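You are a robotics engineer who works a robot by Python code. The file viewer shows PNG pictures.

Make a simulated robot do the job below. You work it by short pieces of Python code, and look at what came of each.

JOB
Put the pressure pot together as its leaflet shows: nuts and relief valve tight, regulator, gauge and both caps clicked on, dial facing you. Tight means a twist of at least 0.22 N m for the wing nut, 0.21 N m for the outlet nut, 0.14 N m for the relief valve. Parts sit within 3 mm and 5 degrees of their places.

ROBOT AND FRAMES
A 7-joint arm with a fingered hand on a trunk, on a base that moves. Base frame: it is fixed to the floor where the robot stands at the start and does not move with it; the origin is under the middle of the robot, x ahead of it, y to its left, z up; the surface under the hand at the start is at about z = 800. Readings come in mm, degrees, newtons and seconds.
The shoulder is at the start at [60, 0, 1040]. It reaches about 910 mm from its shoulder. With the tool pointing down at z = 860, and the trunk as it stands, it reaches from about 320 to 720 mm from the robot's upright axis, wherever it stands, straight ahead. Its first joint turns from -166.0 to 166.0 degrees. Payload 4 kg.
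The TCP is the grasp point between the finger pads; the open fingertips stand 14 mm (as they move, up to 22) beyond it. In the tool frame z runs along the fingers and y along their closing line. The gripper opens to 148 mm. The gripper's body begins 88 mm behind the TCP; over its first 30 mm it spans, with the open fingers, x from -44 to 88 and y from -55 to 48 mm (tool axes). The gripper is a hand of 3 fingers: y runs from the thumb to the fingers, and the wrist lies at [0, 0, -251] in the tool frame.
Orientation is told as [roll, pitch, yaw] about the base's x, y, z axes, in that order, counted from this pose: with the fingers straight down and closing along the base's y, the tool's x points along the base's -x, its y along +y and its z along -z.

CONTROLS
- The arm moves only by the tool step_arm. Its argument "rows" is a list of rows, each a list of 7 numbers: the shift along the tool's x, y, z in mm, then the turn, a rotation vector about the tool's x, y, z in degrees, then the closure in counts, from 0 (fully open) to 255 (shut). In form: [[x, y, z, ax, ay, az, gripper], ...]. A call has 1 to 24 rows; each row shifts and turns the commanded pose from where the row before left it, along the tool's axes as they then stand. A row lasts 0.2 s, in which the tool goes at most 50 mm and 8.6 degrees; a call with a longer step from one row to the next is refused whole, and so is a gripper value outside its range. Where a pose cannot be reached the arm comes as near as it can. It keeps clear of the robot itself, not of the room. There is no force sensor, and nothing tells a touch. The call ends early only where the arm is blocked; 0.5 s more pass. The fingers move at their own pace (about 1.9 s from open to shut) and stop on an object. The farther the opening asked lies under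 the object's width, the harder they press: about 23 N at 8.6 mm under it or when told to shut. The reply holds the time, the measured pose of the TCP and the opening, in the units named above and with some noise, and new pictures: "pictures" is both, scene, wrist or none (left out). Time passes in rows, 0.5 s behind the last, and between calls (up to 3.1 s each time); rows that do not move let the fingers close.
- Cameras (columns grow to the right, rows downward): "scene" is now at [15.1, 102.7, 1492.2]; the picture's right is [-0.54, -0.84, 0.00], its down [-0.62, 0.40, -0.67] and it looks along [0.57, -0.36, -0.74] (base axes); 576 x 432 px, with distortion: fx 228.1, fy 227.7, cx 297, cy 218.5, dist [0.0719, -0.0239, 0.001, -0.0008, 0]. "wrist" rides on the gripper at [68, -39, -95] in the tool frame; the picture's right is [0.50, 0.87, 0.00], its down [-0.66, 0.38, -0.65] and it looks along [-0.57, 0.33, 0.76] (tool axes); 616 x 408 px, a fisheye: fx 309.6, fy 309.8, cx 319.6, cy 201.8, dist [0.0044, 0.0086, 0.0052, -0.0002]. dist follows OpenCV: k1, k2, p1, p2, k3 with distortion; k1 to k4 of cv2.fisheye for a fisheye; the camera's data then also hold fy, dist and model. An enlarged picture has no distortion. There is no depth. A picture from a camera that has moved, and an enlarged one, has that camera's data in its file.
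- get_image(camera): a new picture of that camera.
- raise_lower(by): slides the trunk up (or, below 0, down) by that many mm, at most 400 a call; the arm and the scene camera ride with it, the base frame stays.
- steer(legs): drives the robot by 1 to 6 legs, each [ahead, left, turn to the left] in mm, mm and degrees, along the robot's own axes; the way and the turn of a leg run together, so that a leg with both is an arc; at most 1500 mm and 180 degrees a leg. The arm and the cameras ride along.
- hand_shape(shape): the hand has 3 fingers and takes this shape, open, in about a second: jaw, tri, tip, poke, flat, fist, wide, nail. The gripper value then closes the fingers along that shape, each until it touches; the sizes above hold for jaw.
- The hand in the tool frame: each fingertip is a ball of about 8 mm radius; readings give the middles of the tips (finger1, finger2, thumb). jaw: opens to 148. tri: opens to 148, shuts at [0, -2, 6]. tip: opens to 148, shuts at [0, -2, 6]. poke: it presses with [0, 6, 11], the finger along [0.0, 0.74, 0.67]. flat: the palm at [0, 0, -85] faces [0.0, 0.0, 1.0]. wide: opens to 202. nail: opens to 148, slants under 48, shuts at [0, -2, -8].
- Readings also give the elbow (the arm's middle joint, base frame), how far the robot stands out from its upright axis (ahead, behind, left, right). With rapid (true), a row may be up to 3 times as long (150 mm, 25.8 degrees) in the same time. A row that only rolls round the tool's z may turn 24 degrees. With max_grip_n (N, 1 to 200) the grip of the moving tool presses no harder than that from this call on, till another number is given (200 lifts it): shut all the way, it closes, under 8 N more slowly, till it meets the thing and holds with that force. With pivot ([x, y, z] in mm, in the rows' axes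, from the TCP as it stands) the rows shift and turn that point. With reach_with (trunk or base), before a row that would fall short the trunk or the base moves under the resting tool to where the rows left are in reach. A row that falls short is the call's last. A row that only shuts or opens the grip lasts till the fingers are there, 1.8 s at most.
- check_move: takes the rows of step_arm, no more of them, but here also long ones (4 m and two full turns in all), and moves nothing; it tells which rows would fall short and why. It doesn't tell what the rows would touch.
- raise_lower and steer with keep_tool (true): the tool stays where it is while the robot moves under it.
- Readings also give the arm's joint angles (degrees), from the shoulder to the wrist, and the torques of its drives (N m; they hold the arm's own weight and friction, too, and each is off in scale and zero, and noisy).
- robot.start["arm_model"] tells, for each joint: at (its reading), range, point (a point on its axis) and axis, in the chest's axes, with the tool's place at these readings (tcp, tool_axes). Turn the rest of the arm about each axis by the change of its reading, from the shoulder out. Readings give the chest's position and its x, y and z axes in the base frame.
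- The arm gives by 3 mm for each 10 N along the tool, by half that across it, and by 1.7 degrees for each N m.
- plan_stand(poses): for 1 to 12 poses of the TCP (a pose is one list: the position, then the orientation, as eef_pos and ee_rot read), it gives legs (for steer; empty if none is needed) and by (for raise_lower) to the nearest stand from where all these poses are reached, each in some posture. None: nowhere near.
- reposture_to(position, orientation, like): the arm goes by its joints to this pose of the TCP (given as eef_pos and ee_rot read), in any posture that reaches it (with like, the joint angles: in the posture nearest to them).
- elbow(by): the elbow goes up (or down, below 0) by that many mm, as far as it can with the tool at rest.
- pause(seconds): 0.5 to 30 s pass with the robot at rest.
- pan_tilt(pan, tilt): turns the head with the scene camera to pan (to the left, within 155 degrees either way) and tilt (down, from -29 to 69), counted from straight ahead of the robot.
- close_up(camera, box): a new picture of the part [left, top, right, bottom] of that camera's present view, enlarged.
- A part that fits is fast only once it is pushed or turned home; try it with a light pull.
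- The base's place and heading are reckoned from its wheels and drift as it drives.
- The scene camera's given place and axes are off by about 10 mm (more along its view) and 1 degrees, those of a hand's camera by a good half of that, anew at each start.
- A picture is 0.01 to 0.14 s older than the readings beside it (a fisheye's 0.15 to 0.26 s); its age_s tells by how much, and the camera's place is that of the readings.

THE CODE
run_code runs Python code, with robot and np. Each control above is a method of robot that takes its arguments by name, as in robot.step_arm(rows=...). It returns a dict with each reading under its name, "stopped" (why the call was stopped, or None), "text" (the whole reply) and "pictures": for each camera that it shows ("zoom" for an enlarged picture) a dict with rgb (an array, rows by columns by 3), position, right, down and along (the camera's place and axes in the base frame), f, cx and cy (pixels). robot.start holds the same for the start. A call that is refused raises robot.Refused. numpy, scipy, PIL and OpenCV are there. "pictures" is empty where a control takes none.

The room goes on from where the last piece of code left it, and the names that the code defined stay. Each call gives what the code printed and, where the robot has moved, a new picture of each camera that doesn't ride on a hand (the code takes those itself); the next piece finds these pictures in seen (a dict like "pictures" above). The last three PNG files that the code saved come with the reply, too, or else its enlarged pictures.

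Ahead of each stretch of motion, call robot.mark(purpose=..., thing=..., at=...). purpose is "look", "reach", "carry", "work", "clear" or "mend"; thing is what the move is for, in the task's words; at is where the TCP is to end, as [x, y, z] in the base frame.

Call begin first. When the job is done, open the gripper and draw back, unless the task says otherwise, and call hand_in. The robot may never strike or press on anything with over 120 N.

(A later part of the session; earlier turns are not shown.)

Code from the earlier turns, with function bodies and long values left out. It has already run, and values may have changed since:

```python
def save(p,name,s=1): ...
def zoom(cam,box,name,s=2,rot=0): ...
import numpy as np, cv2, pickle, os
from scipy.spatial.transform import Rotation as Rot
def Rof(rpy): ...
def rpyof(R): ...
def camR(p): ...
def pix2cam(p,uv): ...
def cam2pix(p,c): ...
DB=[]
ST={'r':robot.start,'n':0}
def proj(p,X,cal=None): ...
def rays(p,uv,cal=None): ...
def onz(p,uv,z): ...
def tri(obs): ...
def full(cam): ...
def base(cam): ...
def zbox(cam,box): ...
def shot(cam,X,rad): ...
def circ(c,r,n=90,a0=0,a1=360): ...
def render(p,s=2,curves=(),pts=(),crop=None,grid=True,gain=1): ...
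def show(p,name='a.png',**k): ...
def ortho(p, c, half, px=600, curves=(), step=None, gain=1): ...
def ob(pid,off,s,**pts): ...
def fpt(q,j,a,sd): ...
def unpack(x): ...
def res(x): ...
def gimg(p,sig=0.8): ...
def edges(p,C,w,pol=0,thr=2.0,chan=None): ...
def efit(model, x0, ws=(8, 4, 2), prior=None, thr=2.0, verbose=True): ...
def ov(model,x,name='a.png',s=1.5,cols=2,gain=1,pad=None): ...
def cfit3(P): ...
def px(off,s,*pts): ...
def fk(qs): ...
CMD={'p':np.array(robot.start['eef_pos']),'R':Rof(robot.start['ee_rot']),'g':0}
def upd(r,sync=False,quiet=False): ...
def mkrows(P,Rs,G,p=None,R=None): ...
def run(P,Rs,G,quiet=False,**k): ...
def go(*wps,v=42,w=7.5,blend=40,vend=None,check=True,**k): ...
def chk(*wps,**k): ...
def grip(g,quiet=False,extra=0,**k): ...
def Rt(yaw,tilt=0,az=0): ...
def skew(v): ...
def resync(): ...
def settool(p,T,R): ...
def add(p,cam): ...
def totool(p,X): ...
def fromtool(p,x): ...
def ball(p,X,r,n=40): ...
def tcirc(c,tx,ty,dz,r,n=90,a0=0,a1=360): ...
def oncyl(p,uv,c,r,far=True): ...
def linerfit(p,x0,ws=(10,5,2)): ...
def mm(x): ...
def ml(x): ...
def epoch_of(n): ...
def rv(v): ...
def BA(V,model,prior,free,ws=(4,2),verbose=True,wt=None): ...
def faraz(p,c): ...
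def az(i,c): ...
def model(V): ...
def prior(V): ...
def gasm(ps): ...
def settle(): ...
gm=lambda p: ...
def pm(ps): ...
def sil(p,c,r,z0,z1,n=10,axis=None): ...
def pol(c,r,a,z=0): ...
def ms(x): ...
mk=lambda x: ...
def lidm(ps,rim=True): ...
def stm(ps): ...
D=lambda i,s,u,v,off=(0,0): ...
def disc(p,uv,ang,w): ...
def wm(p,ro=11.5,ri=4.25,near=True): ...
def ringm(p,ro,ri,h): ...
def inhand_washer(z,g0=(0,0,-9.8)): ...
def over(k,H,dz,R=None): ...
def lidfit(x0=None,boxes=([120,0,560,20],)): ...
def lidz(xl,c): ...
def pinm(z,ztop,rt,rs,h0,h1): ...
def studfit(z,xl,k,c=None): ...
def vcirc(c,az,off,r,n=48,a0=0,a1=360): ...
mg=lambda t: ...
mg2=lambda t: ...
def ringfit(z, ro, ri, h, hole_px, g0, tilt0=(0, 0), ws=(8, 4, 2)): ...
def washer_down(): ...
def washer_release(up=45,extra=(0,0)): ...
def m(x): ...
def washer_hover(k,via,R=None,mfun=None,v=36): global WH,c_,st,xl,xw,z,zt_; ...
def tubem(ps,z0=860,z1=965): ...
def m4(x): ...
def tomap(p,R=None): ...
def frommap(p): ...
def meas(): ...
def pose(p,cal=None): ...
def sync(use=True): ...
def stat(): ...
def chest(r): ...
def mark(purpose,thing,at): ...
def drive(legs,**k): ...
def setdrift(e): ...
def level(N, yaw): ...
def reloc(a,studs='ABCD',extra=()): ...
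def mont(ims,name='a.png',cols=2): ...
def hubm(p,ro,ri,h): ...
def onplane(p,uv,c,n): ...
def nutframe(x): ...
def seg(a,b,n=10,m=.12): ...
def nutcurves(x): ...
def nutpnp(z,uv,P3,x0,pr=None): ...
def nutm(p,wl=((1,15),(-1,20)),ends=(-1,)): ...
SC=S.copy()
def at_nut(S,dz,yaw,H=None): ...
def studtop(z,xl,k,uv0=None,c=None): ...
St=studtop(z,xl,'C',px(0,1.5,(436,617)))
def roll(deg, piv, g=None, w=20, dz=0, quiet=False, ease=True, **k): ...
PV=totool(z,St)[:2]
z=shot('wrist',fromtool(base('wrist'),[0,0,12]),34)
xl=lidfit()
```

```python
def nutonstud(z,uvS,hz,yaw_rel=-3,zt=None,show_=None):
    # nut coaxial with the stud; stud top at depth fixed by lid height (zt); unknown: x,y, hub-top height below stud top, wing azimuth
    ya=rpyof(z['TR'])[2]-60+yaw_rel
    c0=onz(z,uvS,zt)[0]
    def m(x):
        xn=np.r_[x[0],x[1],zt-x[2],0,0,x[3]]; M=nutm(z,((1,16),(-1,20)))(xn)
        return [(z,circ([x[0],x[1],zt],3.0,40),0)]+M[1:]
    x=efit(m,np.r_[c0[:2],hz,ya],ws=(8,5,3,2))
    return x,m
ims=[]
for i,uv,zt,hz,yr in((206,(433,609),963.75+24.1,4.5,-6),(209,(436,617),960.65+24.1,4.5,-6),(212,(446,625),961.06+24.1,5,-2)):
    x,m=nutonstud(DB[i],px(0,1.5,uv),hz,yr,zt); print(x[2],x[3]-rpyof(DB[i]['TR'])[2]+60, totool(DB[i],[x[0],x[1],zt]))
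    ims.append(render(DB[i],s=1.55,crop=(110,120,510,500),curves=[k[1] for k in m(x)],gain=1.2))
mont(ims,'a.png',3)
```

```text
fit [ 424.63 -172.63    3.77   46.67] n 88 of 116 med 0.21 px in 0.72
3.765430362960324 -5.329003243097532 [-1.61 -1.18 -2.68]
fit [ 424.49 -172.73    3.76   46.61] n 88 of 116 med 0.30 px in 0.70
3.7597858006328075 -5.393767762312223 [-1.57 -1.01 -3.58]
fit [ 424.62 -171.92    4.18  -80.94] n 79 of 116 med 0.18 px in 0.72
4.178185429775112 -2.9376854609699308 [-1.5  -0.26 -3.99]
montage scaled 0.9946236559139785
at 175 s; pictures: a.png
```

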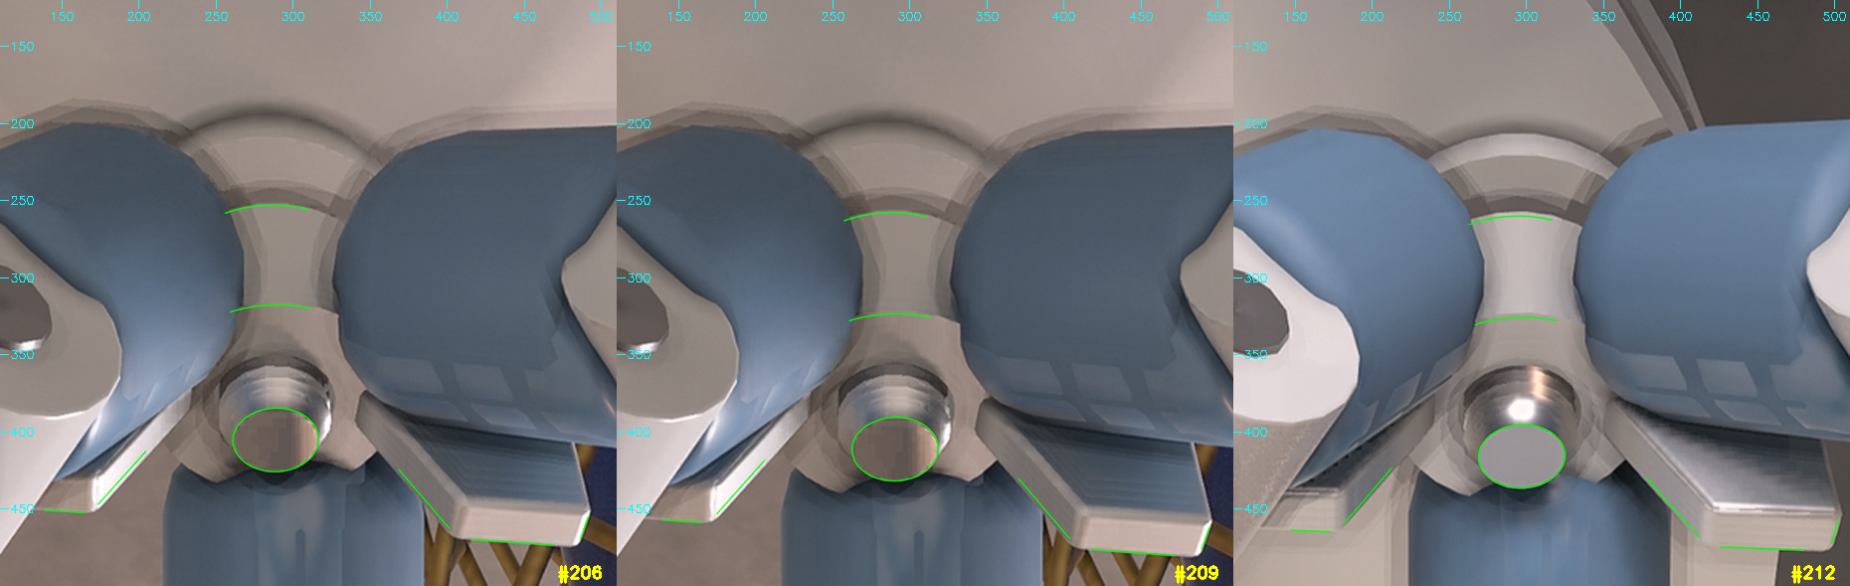

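```python
PV=np.array([-1.5,-0.5])
roll(198,PV,w=22,dz=-0.5,quiet=True); settle()
z=shot('wrist',fromtool(base('wrist'),[0,0,12]),34); show(z,'a.png',s=1.5)
stat(); xl=lidfit()
```

```text
t 177.7 pos [ 425.05 -174.    983.  ] rot [  0.1    0.   144.18] err [-0.42 -0.56  1.33] [-0.08  0.06  0.18] gap 18.0 g 240 
  q [-109.9, -12.4, -125.3, 139.2, -18.1, 34.9, 124.6] tq [0.0, 5.78, 1.01, -4.23, 0.01, -0.25, 0.02] 
  tips [[10.0, 5.2, 4.2], [-12.0, 5.3, 4.1], [0.3, -15.3, 4.8]] chest [94.0, -80.2, 1154.7] 
fit [ 485.47 -244.35  962.08   -0.     -0.  ] n 111 of 360 med 0.16 px in 0.87
at 178 s; pictures: scene, a.png
```

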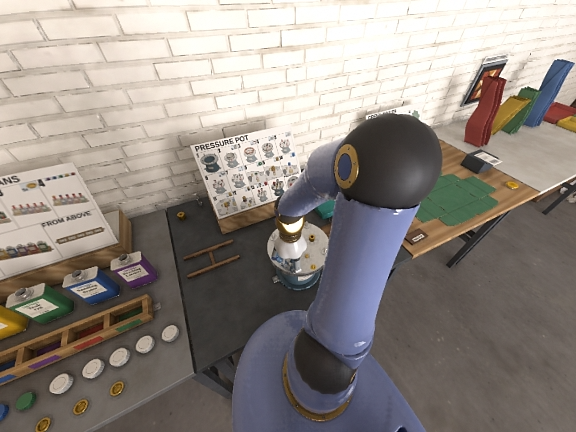

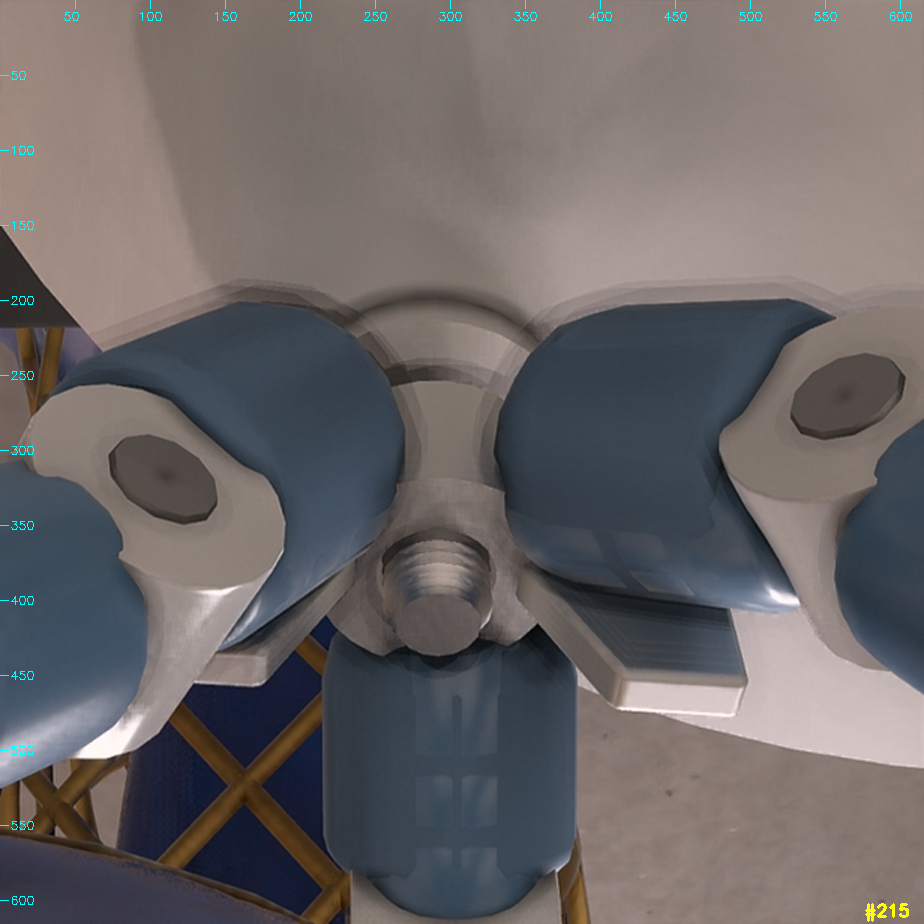

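```python
x,m=nutonstud(z,px(0,1.5,(440,626)),5,-3,xl[2]+24.1); print(x[2],x[3]-rpyof(z['TR'])[2]+60, totool(z,[x[0],x[1],xl[2]+24.1]))
cw=np.r_[x[:2],xl[2]]
a=shot('scene',cw+[0,0,10],45)
mont([render(z,s=2.2,crop=(110,120,510,500),curves=[k[1] for k in m(x)]+[circ(cw+[0,0,2],11.5)],gain=1.2),render(a,s=1.6)],'a.png',2)
print(ST['r']['elbow'] if 'elbow' in ST['r'] else ST['r'].keys())
```

```text
fit [ 424.87 -171.83    4.88   79.05] n 72 of 116 med 0.21 px in 0.82
4.875109792125433 -4.94675161187125 [-1.43 -0.95 -4.5 ]
[213.2, -159.2, 1476.1]
at 178 s; pictures: a.png
```

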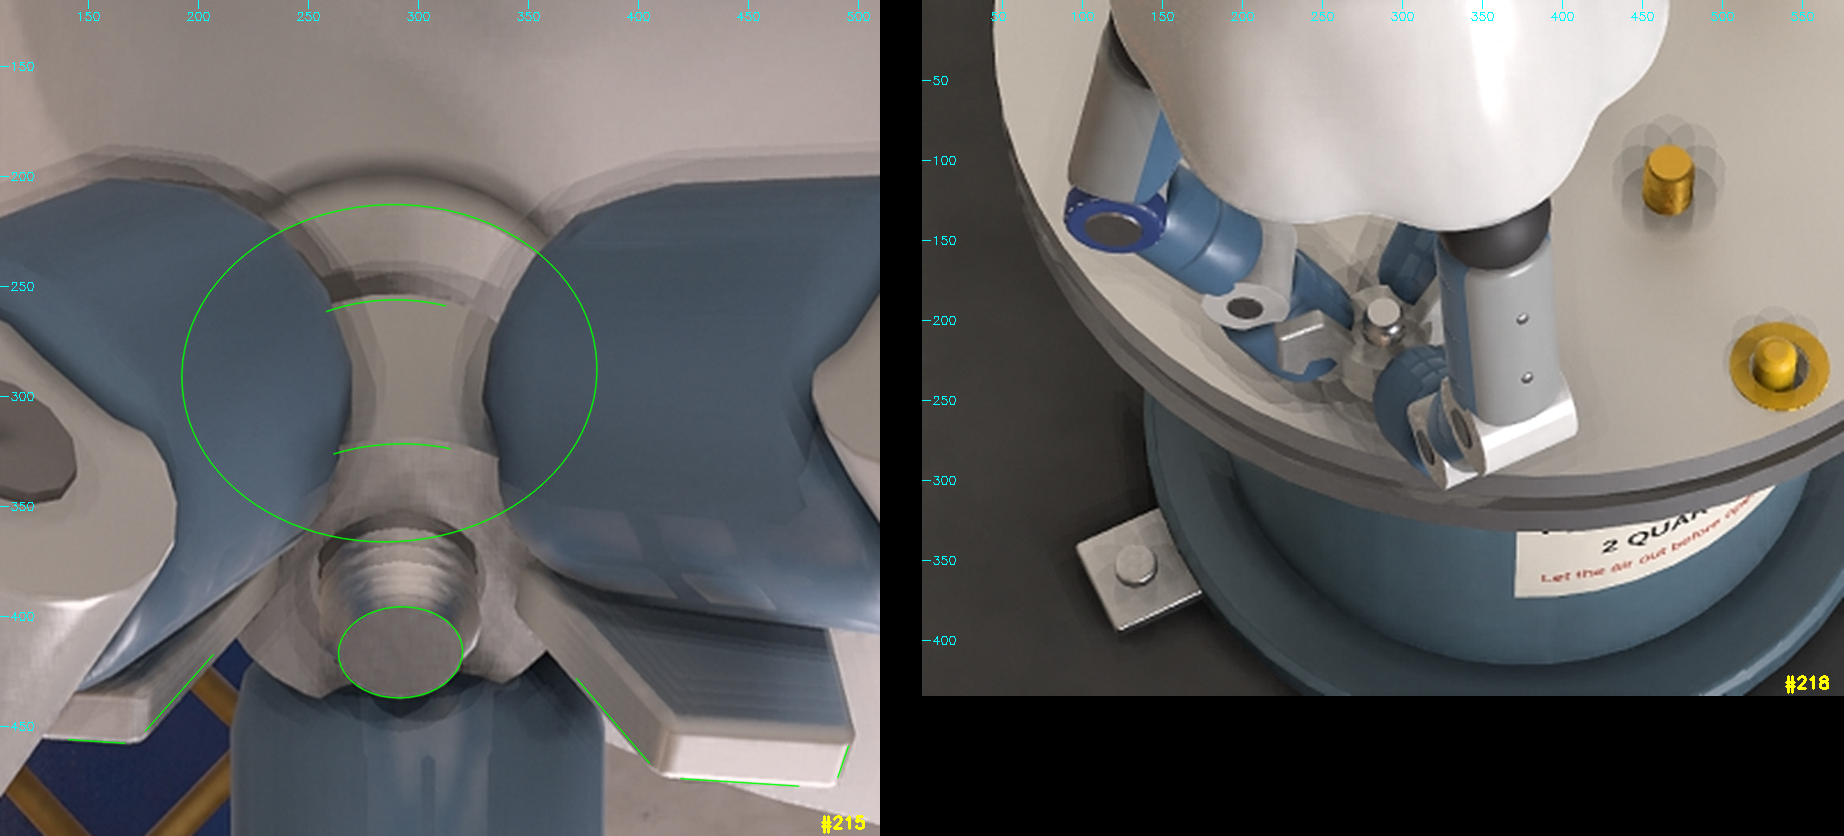

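```python
PV=np.array([-1.45,-0.85])
roll(32,PV,w=16,quiet=True); TURN=360
go((CMD['p']+[0,0,1.3],None,160),v=3,quiet=True); grip(160); settle()
z=shot('wrist',fromtool(base('wrist'),[0,0,8]),28); show(z,'a.png',s=2,gain=1.2)
xl=lidfit()
```

```text
t 180.6 pos [ 424.35 -175.1   982.6 ] rot [  0.1    0.1  111.88] err [-0.2  -1.54 -0.37] [-0.13  0.06 -0.12] gap 55.6 g 160 
  q [-112.6, -11.5, -128.3, 139.4, -16.1, 34.6, 154.8] tq [0.1, 6.33, 0.89, -4.61, -0.04, 0.0, -0.01] 
  tips [[30.0, 18.4, 6.6], [-31.0, 18.1, 6.5], [0.0, -35.0, 6.8]] chest [94.3, -80.3, 1154.7] 
fit [ 485.57 -245.35  964.04   -0.      0.  ] n 98 of 360 med 0.10 px in 0.95
at 181 s; pictures: scene, a.png
```

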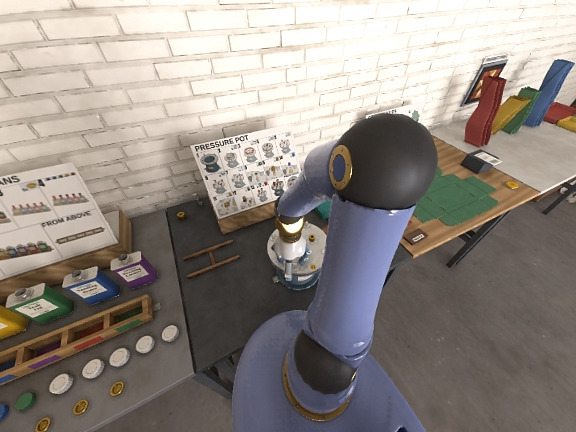

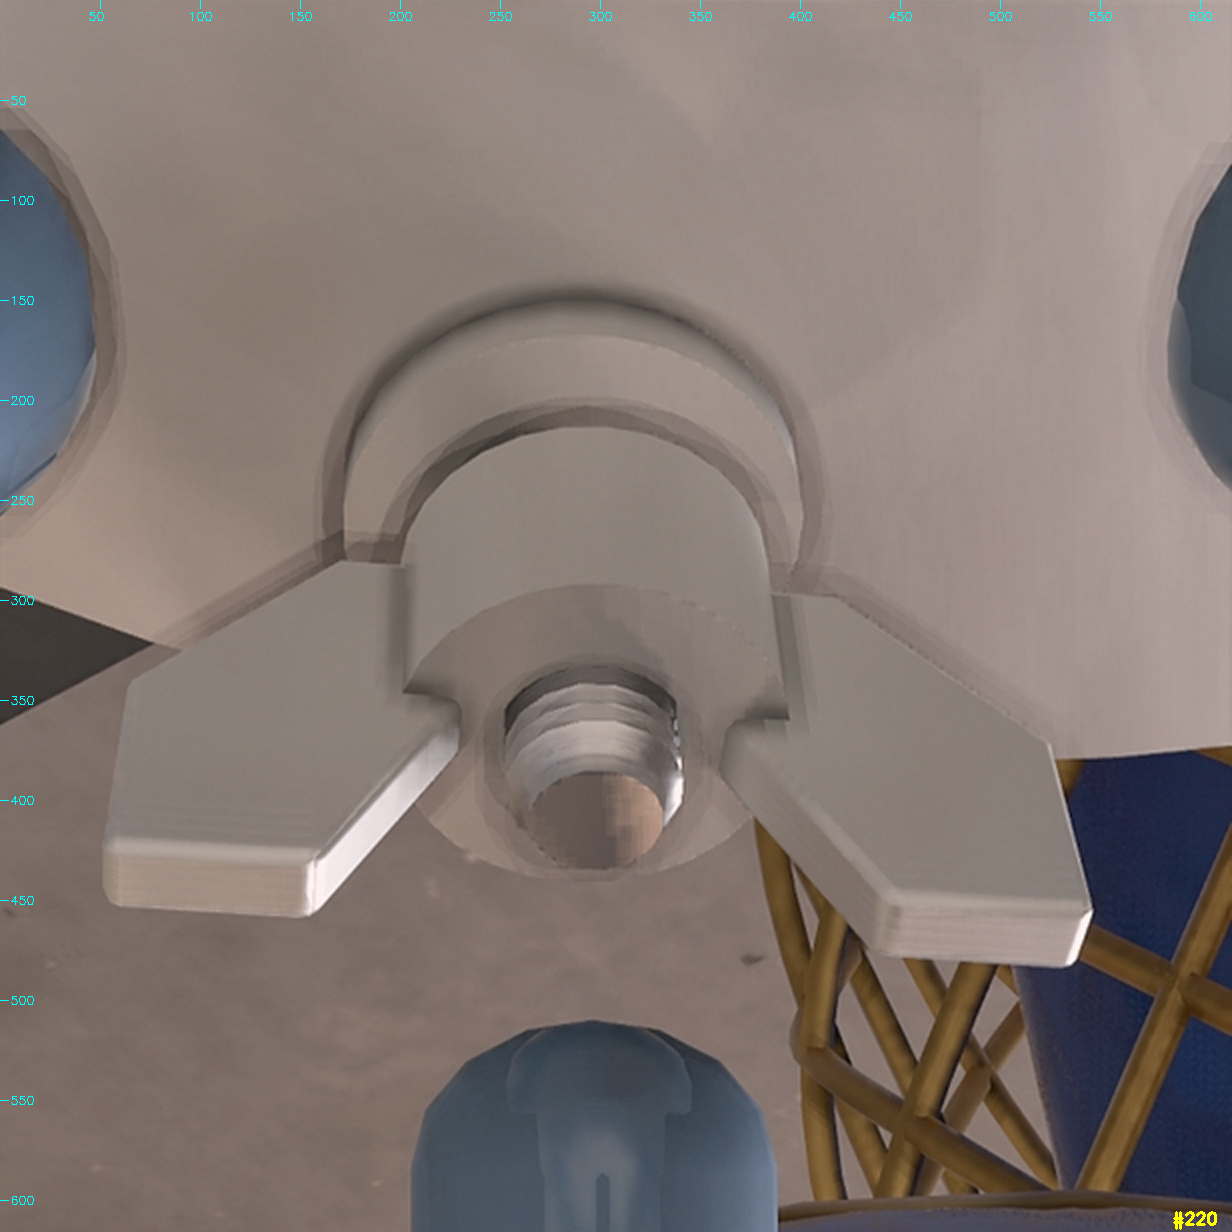

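```python
zl=xl[2]; ac=faraz(z,np.r_[SC[:2],zl])+180 if False else None
o,_=pose(z); ac=np.degrees(np.arctan2(o[1]-SC[1],o[0]-SC[0])); print(ac)
def mW(x):
    c=x[:2]; w=x[2:4]
    return [(z,circ([*c,zl+24.1],3.0,40),0),(z,circ([*c,zl+x[4]],9,40,ac-60,ac+60),0),(z,circ([*c,zl+x[4]+12.1],9,30,ac-60,ac+60),0),(z,circ([*c,zl+x[4]+12.1],9,20,ac+130,ac+230),0),
            (z,circ([*w,zl+x[5]],11.5,50,ac-85,ac+85),0),(z,circ([*w,zl],11.5,40,ac-50,ac+50),0)]
c=onz(z,px(0,2,(597,820)),zl+24.1)[0]
x=efit(mW,np.r_[c[:2],c[:2],7,3],ws=(8,5,3,2),thr=1.0)
show(z,'a.png',s=3,crop=(130,110,460,480),curves=[k[1] for k in mW(x)],gain=1.2)
print(totool(z,[x[0],x[1],zl+24.1]))
```

```text
-34.01357647239954
fit [ 424.78 -172.72  425.16 -172.45    6.62    2.85] n 206 of 220 med 0.26 px in 0.85
[-0.69 -0.53 -5.17]
at 181 s; pictures: a.png
```

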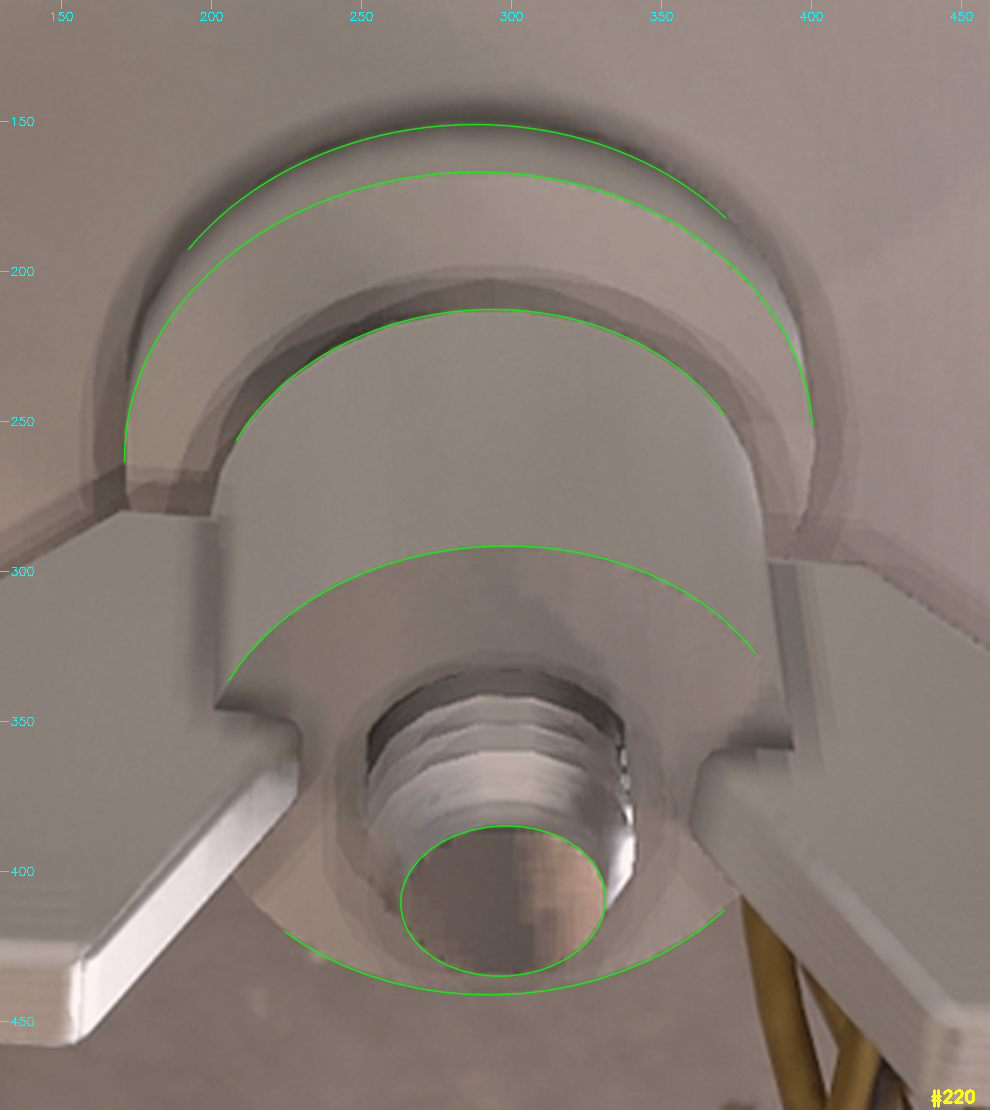

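```python
def regrip(S,zt,g=240,N=20,piv=None):
    piv=PV if piv is None else piv
    p=np.r_[S[:2],0]-CMD['R']@np.r_[piv,0]; p[2]=zt
    run([p],[CMD['R']],[190],quiet=True); grip(g,quiet=True,max_grip_n=N)
print(robot.check_move(rows=[[0,0,0,0,0,-30,160]]*12)['text'])
SC=np.array([424.7,-172.65,964.0+24.1])
roll(-360,PV,w=23,dz=-0.9)
```

```text
every row is in reach
fingertips at the last pose, as now bent (base frame): [[420.0, -209.0, 977.0], [397.0, -153.0, 977.0], [458.0, -161.0, 977.0]]
t 185.0 pos [ 425.04 -173.1   984.6 ] rot [  0.2    0.   112.28] err [0.5  0.46 0.73] [-0.08  0.19  0.28] gap 55.6 g 160 
  q [-89.9, -67.7, -81.7, 139.2, -69.0, 78.6, -154.0] tq [0.33, 11.09, 5.98, -2.67, -0.05, 0.01, 0.02] 
  tips [[30.0, 18.4, 6.6], [-31.0, 18.1, 6.5], [0.0, -35.0, 6.8]] chest [94.4, -80.3, 1154.4]
at 185 s; pictures: scene
```

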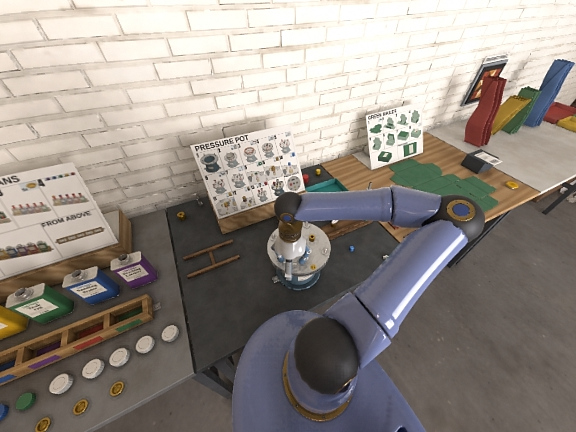

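```python
regrip(SC,984.0,g=232,N=12); stat()
roll(360,PV,w=23,dz=1.25); TURN+=360
grip(160,quiet=True); settle()
def nutgap(S,show_='a.png',xl=None,h0=5):
    global z
    z=shot('wrist',fromtool(base('wrist'),[0,0,8]),28); xl=lidfit(); zl=lidz(xl,S)
    o,_=pose(z); ac=np.degrees(np.arctan2(o[1]-S[1],o[0]-S[0]))
    def mW(x):
        c=x[:2]; w=x[2:4]
        return [(z,circ([*c,zl+24.1],3.0,40),0),(z,circ([*c,zl+x[4]],9,40,ac-60,ac+60),0),(z,circ([*c,zl+x[4]+12.1],9,30,ac-60,ac+60),0),(z,circ([*c,zl+x[4]+12.1],9,20,ac+130,ac+150),0),(z,circ([*c,zl+x[4]+12.1],9,20,ac+210,ac+230),0),
            (z,circ([*w,zl+2.9],11.5,50,ac-85,ac+85),0),(z,circ([*w,zl],11.5,40,ac-50,ac+50),0)]
    x=efit(mW,np.r_[S[:2],S[:2],h0],ws=(10,6,3,2),thr=1.0)
    mw=lambda y:[(z,nutframe([x[0],x[1],zl+x[4]+12.1,0,0,y[0]])(seg([s*12.5,1.8,10.4],[s*20.8,1.8,10.4],12)),0) for s in (1,-1)]
    y0=rpyof(z['TR'])[2]-60
    best=None
    for d in (-20,-10,-4,4,10,20):
        y=efit(mw,[y0+d],ws=(10,5,2),verbose=False); sc=sum(np.sum(np.abs(np.sum((proj(z,c)-e[0])*e[1],1))[e[2]]<.7) for c in [k[1] for k in mw(y)] for e in [edges(z,c,3)])
        if best is None or sc>best[0]: best=(sc,y[0])
    show(z,show_,s=2,crop=(20,90,600,520),curves=[k[1] for k in mW(x)]+[k[1] for k in mw([best[1]])],gain=1.2)
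    print('gap %.2f'%(x[4]-2.9),'stud',x[:2],'lid',zl,'wing rel %.1f'%(best[1]-y0),'tool',totool(z,[x[0],x[1],zl+24.1])); return x,best[1]-y0
x,wr=nutgap(SC,h0=5.4)
```

```text
t 187.6 pos [ 424.75 -175.4   984.  ] rot [  0.2    0.   111.98] err [ 0.29 -1.09  0.  ] [-0.07  0.19 -0.02] gap 21.1 g 232 
  q [-89.8, -67.6, -81.8, 139.1, -69.0, 78.6, -153.8] tq [0.17, 10.7, 6.0, -2.42, 0.02, -0.07, -0.04] 
  tips [[11.2, 6.2, 3.1], [-13.0, 8.0, 3.9], [-0.3, -14.6, 3.7]] chest [94.4, -80.4, 1154.3] 
t 191.5 pos [ 424.15 -174.1   982.8 ] rot [  0.     0.2  111.88] err [-0.31  0.21  0.05] [-0.19 -0.07 -0.12] gap 20.3 g 232 
  q [-114.9, -10.8, -131.1, 139.5, -14.7, 34.1, 153.5] tq [0.18, 6.59, 1.27, -4.03, 0.25, 0.32, -0.01] 
  tips [[9.9, 6.2, 3.0], [-12.3, 6.9, 3.8], [-0.3, -14.6, 4.7]] chest [94.4, -80.5, 1155.1] 
fit [ 485.37 -245.24  963.27    0.      0.  ] n 97 of 360 med 0.11 px in 0.96
fit [ 424.71 -172.7   425.11 -172.45    5.37] n 222 of 240 med 0.20 px in 0.90
gap 2.47 stud [ 424.71 -172.7 ] lid 963.2708841709224 wing rel -3.6 tool [-1.4  -0.84 -4.62]
at 194 s; pictures: scene, a.png
```

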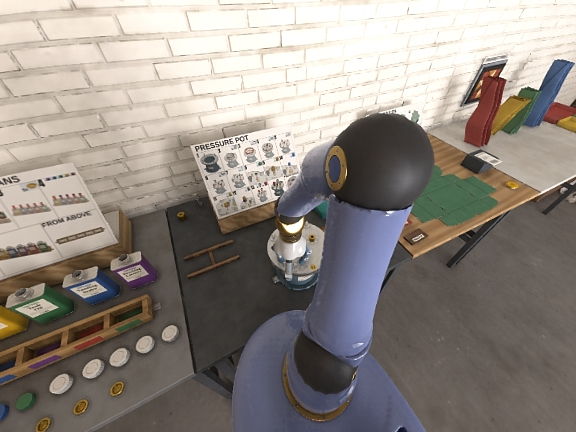

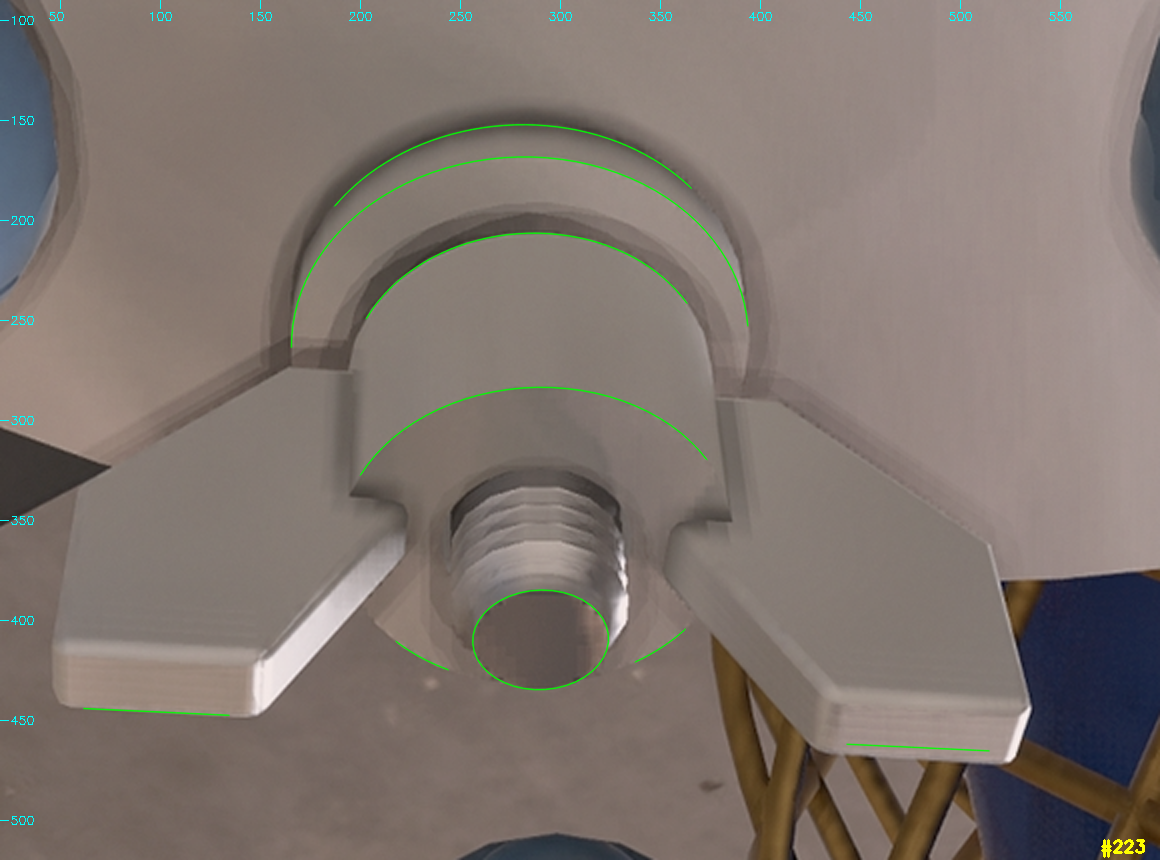

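```python
roll(-360,PV,w=23.5,dz=-0.6,quiet=True)
regrip(SC,983.3,g=232,N=12)
roll(360,PV,w=23.5,dz=1.25); TURN+=360
grip(160,quiet=True); settle()
x,wr=nutgap(SC,h0=4.1)
```

```text
t 203.7 pos [ 425.05 -175.9   982.1 ] rot [ -0.2   -0.3  111.88] err [ 0.59 -1.59  0.05] [ 0.35 -0.07 -0.12] gap 17.9 g 232 
  q [-112.9, -11.5, -129.2, 139.4, -15.4, 34.2, 153.7] tq [0.29, 5.97, 0.7, -4.47, 0.1, 0.01, 0.01] 
  tips [[10.1, 6.1, 4.4], [-13.0, 7.2, 5.1], [0.1, -15.4, 4.8]] chest [92.8, -80.3, 1155.8] 
fit [ 484.7  -245.49  964.32   -0.01    0.  ] n 99 of 360 med 0.16 px in 0.94
fit [ 424.55 -172.33  424.81 -172.09    4.19] n 221 of 240 med 0.42 px in 0.68
gap 1.29 stud [ 424.55 -172.33] lid 964.3073208311463 wing rel -5.1 tool [-1.8  -0.83 -6.36]
at 206 s; pictures: scene, a.png
```

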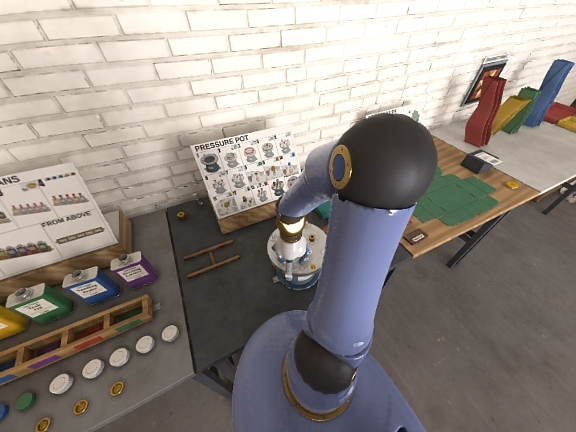

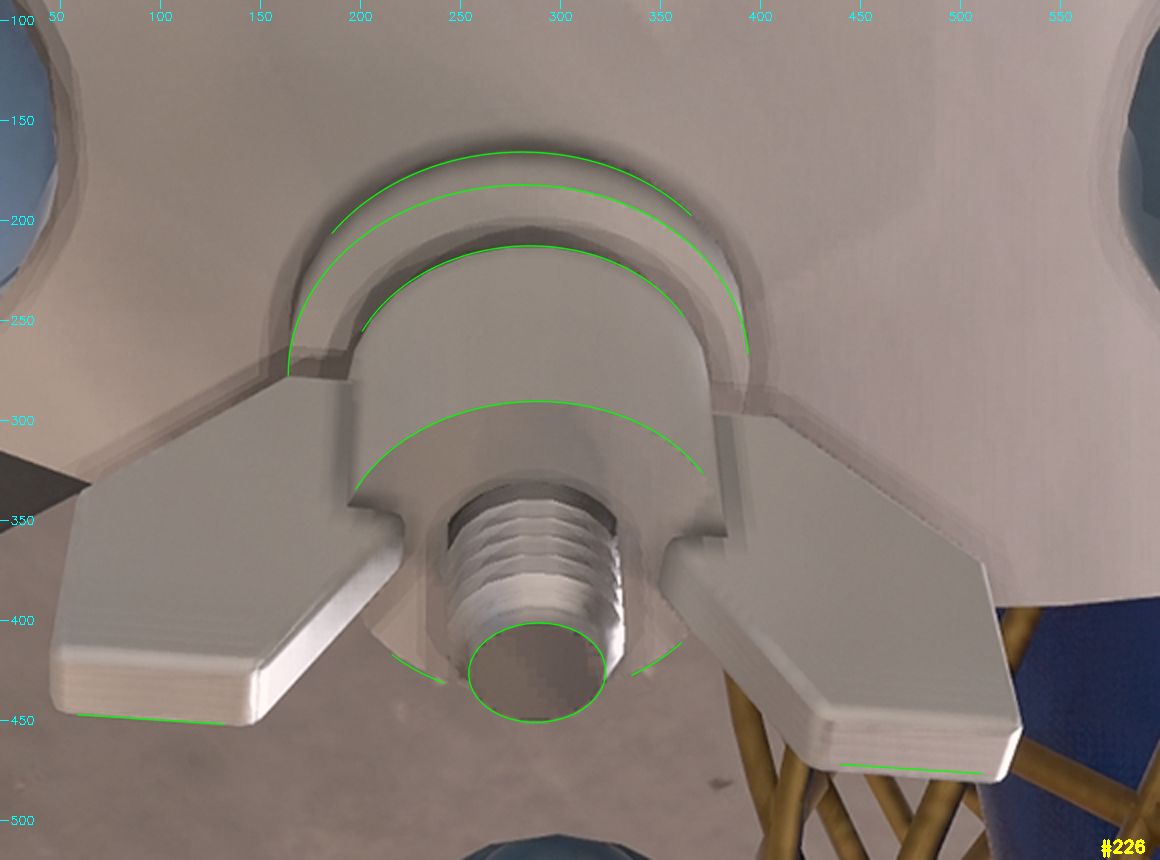

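```python
roll(-360,PV,w=23.5,dz=-1.2,quiet=True)
regrip(SC,983.3,g=240,N=20)
def tq7(n=1):
    v=[ST['r']['joint torques'][6]]
    return v[0]
def twist_err():
    p,R=meas(); return np.degrees(Rot.from_matrix(CMD['R'].T@R).as_rotvec())[2]
def rep(tag): r=ST['r']; print(tag,'tq7',r['joint torques'][6],'q7',r['joint angles'][6],'lag %.2f'%twist_err(),'gap',r['finger_gap'],r['fingertips'])
rep('0')
roll(250,PV,w=23,dz=.85,quiet=True); TURN+=250; rep(TURN)
for i in range(3):
    if abs(tq7())>.12: break
    roll(30,PV,w=15,dz=.1,quiet=True); TURN+=30; rep(TURN)
```

```text
0 tq7 -0.03 q7 -154.1 lag 0.12 gap 17.8 [[10.2, 5.5, 3.5], [-12.4, 8.0, 3.1], [0.5, -15.6, 5.3]]
1330 tq7 -0.01 q7 54.7 lag 0.22 gap 17.3 [[9.7, 5.2, 3.0], [-10.5, 7.6, 3.7], [0.5, -15.6, 5.3]]
1360 tq7 -0.01 q7 79.8 lag 0.12 gap 17.5 [[8.7, 5.9, 3.2], [-12.8, 7.4, 3.4], [0.5, -15.6, 5.3]]
1390 tq7 -0.03 q7 105.7 lag 0.32 gap 17.5 [[9.3, 5.2, 3.3], [-12.3, 6.5, 4.9], [0.5, -15.6, 5.3]]
1420 tq7 0.04 q7 136.2 lag -0.08 gap 17.5 [[9.3, 5.2, 3.3], [-12.3, 6.5, 4.9], [0.5, -15.6, 5.3]]
at 218 s; pictures: scene
```

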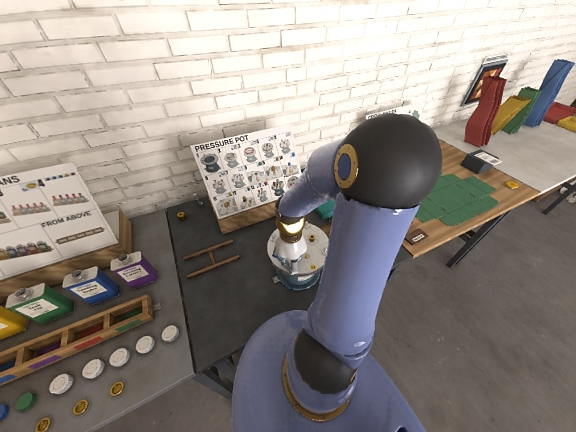

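```python
print(robot.check_move(rows=[[0,0,0,0,0,10,240]]*8)['text'])
for i in range(2):
    if abs(tq7())>.12: break
    roll(18,PV,w=18,dz=.06,quiet=True); TURN+=18; rep(TURN)
stat()
```

```text
would fall short: row 6, 7, 8 (row 6: joint 3, 7 at its end (1 is at the shoulder); short by 3.0 mm and 12.0 degrees; another posture of the arm reaches the last pose; with reach_with the robot looks for a place from which the rows are in reach)
fingertips at the last pose, as now bent (base frame): [[416.0, -179.0, 979.0], [428.0, -162.0, 977.0], [437.0, -185.0, 977.0]]
1438 tq7 0.0 q7 152.1 lag -0.18 gap 17.2 [[9.3, 5.2, 3.3], [-13.1, 7.2, 4.6], [0.5, -15.6, 5.3]]
1456 tq7 -0.01 q7 168.9 lag -0.18 gap 17.0 [[9.3, 5.2, 3.3], [-11.7, 7.5, 4.8], [0.5, -15.6, 5.3]]
t 219.3 pos [ 423.05 -174.5   981.2 ] rot [-0.1   0.   96.18] err [-0.96 -0.32 -0.83] [ 0.01 -0.1   0.18] gap 17.0 g 240 
  q [-115.5, -10.9, -132.0, 139.7, -14.5, 33.8, 168.9] tq [-0.04, 6.61, 0.51, -6.27, -0.23, -0.63, -0.01] 
  tips [[9.3, 5.2, 3.3], [-11.7, 7.5, 4.8], [0.5, -15.6, 5.3]] chest [93.6, -80.2, 1155.4]
at 219 s; pictures: scene
```

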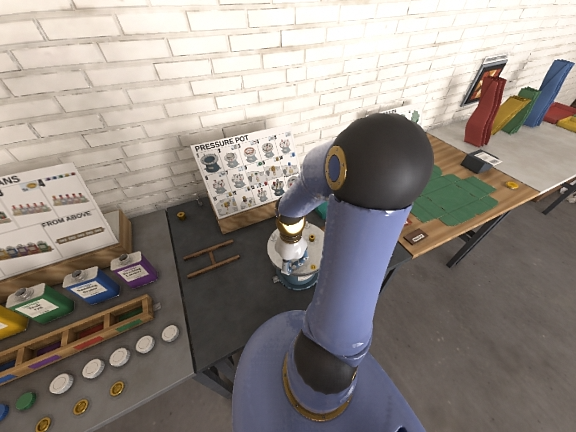

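```python
grip(160,quiet=True); settle()
x,wr=nutgap(SC,h0=2.9); stat()
```

```text
fit [ 485.04 -244.52  963.93    0.      0.  ] n 101 of 360 med 0.15 px in 0.89
fit [ 424.56 -171.71  425.65 -172.58    2.86] n 209 of 240 med 0.46 px in 0.63
gap -0.04 stud [ 424.56 -171.71] lid 963.9352037812124 wing rel -7.6 tool [-2.4  -0.81 -6.01]
t 221.4 pos [ 423.45 -174.8   981.4 ] rot [-0.1   0.   96.08] err [-0.56 -0.62 -0.63] [ 0.01 -0.1   0.08] gap 55.4 g 160 
  q [-115.5, -10.8, -131.9, 139.6, -14.5, 33.8, 168.9] tq [0.13, 6.67, 0.79, -4.56, -0.06, 0.0, -0.01] 
  tips [[30.3, 17.3, 5.8], [-30.2, 17.8, 6.3], [0.8, -36.5, 5.9]] chest [93.9, -80.4, 1155.4]
at 221 s; pictures: scene, a.png
```

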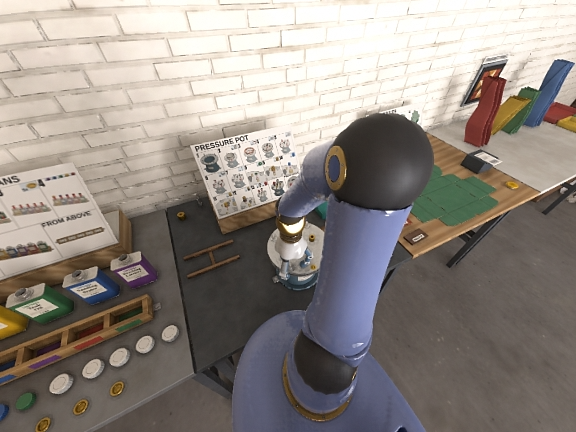

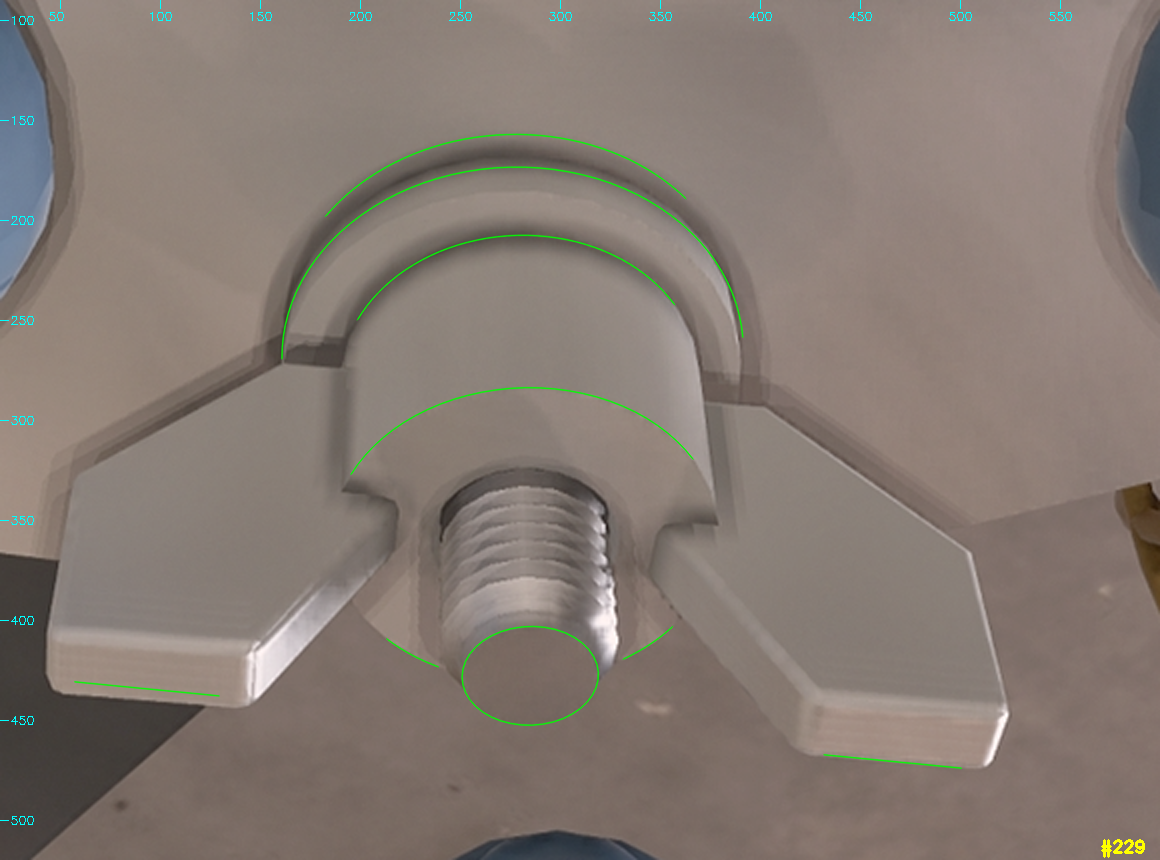

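```python
roll(-180,PV,w=23.5,dz=-1.0,quiet=True)
SC[:2]=[424.6,-172.3]
regrip(SC,983.0,g=240,N=20); rep(TURN)
for i in range(8):
    if abs(tq7())>.12: break
    roll(20,PV,w=20,quiet=True); TURN+=20; rep(TURN)
z=shot('wrist',fromtool(base('wrist'),[0,0,8]),34); show(z,'a.png',s=1.5); stat()
```

```text
1456 tq7 -0.05 q7 24.7 lag -0.08 gap 18.5 [[10.0, 6.4, 3.4], [-12.1, 7.8, 5.5], [-0.1, -14.4, 4.0]]
1476 tq7 0.07 q7 40.8 lag 0.02 gap 18.0 [[11.3, 4.1, 2.7], [-7.4, 9.0, 2.6], [-0.1, -14.4, 4.0]]
1496 tq7 0.05 q7 55.1 lag -0.18 gap 18.9 [[10.8, 4.8, 4.2], [-11.5, 9.1, 3.4], [0.0, -15.4, 4.7]]
1516 tq7 0.11 q7 69.3 lag -0.38 gap 18.6 [[11.0, 3.4, 4.0], [-10.4, 9.8, 3.3], [0.0, -15.4, 4.7]]
1536 tq7 0.16 q7 84.5 lag -0.08 gap 18.5 [[11.3, 2.2, 2.9], [-10.4, 9.8, 3.3], [0.1, -14.2, 4.1]]
t 229.4 pos [ 427.84 -172.    984.9 ] rot [   0.3     0.   -163.92] err [1.61 0.72 1.9 ] [-0.29 -0.08  0.08] gap 18.5 g 240 
  q [-97.8, -18.7, -109.9, 139.0, -29.5, 38.1, 84.5] tq [0.79, 5.73, 0.6, -2.33, 0.05, 0.64, 0.16] 
  tips [[11.3, 2.2, 2.9], [-10.4, 9.8, 3.3], [0.1, -14.2, 4.1]] chest [94.0, -80.2, 1155.4]
at 230 s; pictures: scene, a.png
```

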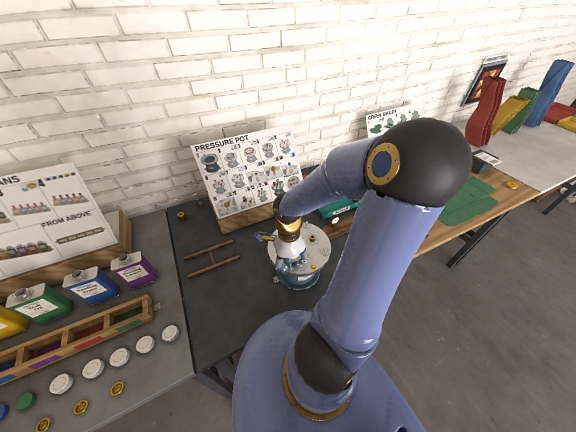

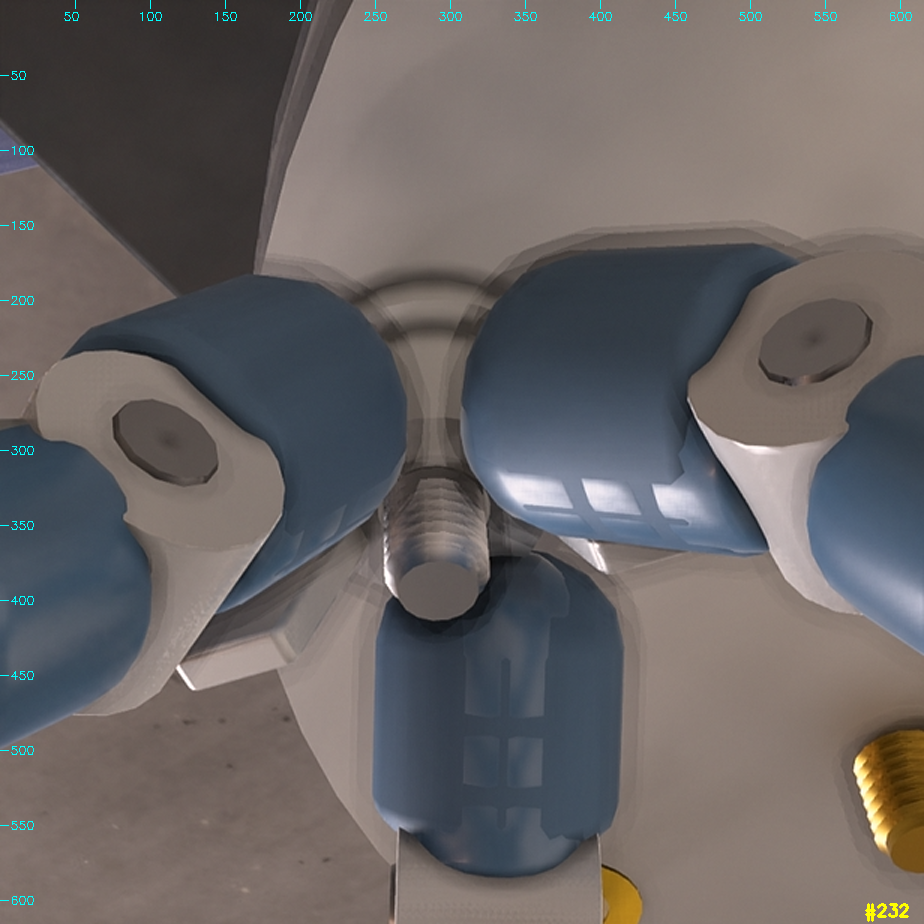

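```python
r=robot.get_image(camera='wrist'); print(r.keys()); print(r['text'][:600])
a=shot('scene',np.r_[SC[:2],975],45); show(a,'a.png',s=2.5)
```

```text
dict_keys(['stopped', 'text', 'taken', 'pictures'])
taken
at 230 s; pictures: a.png
```

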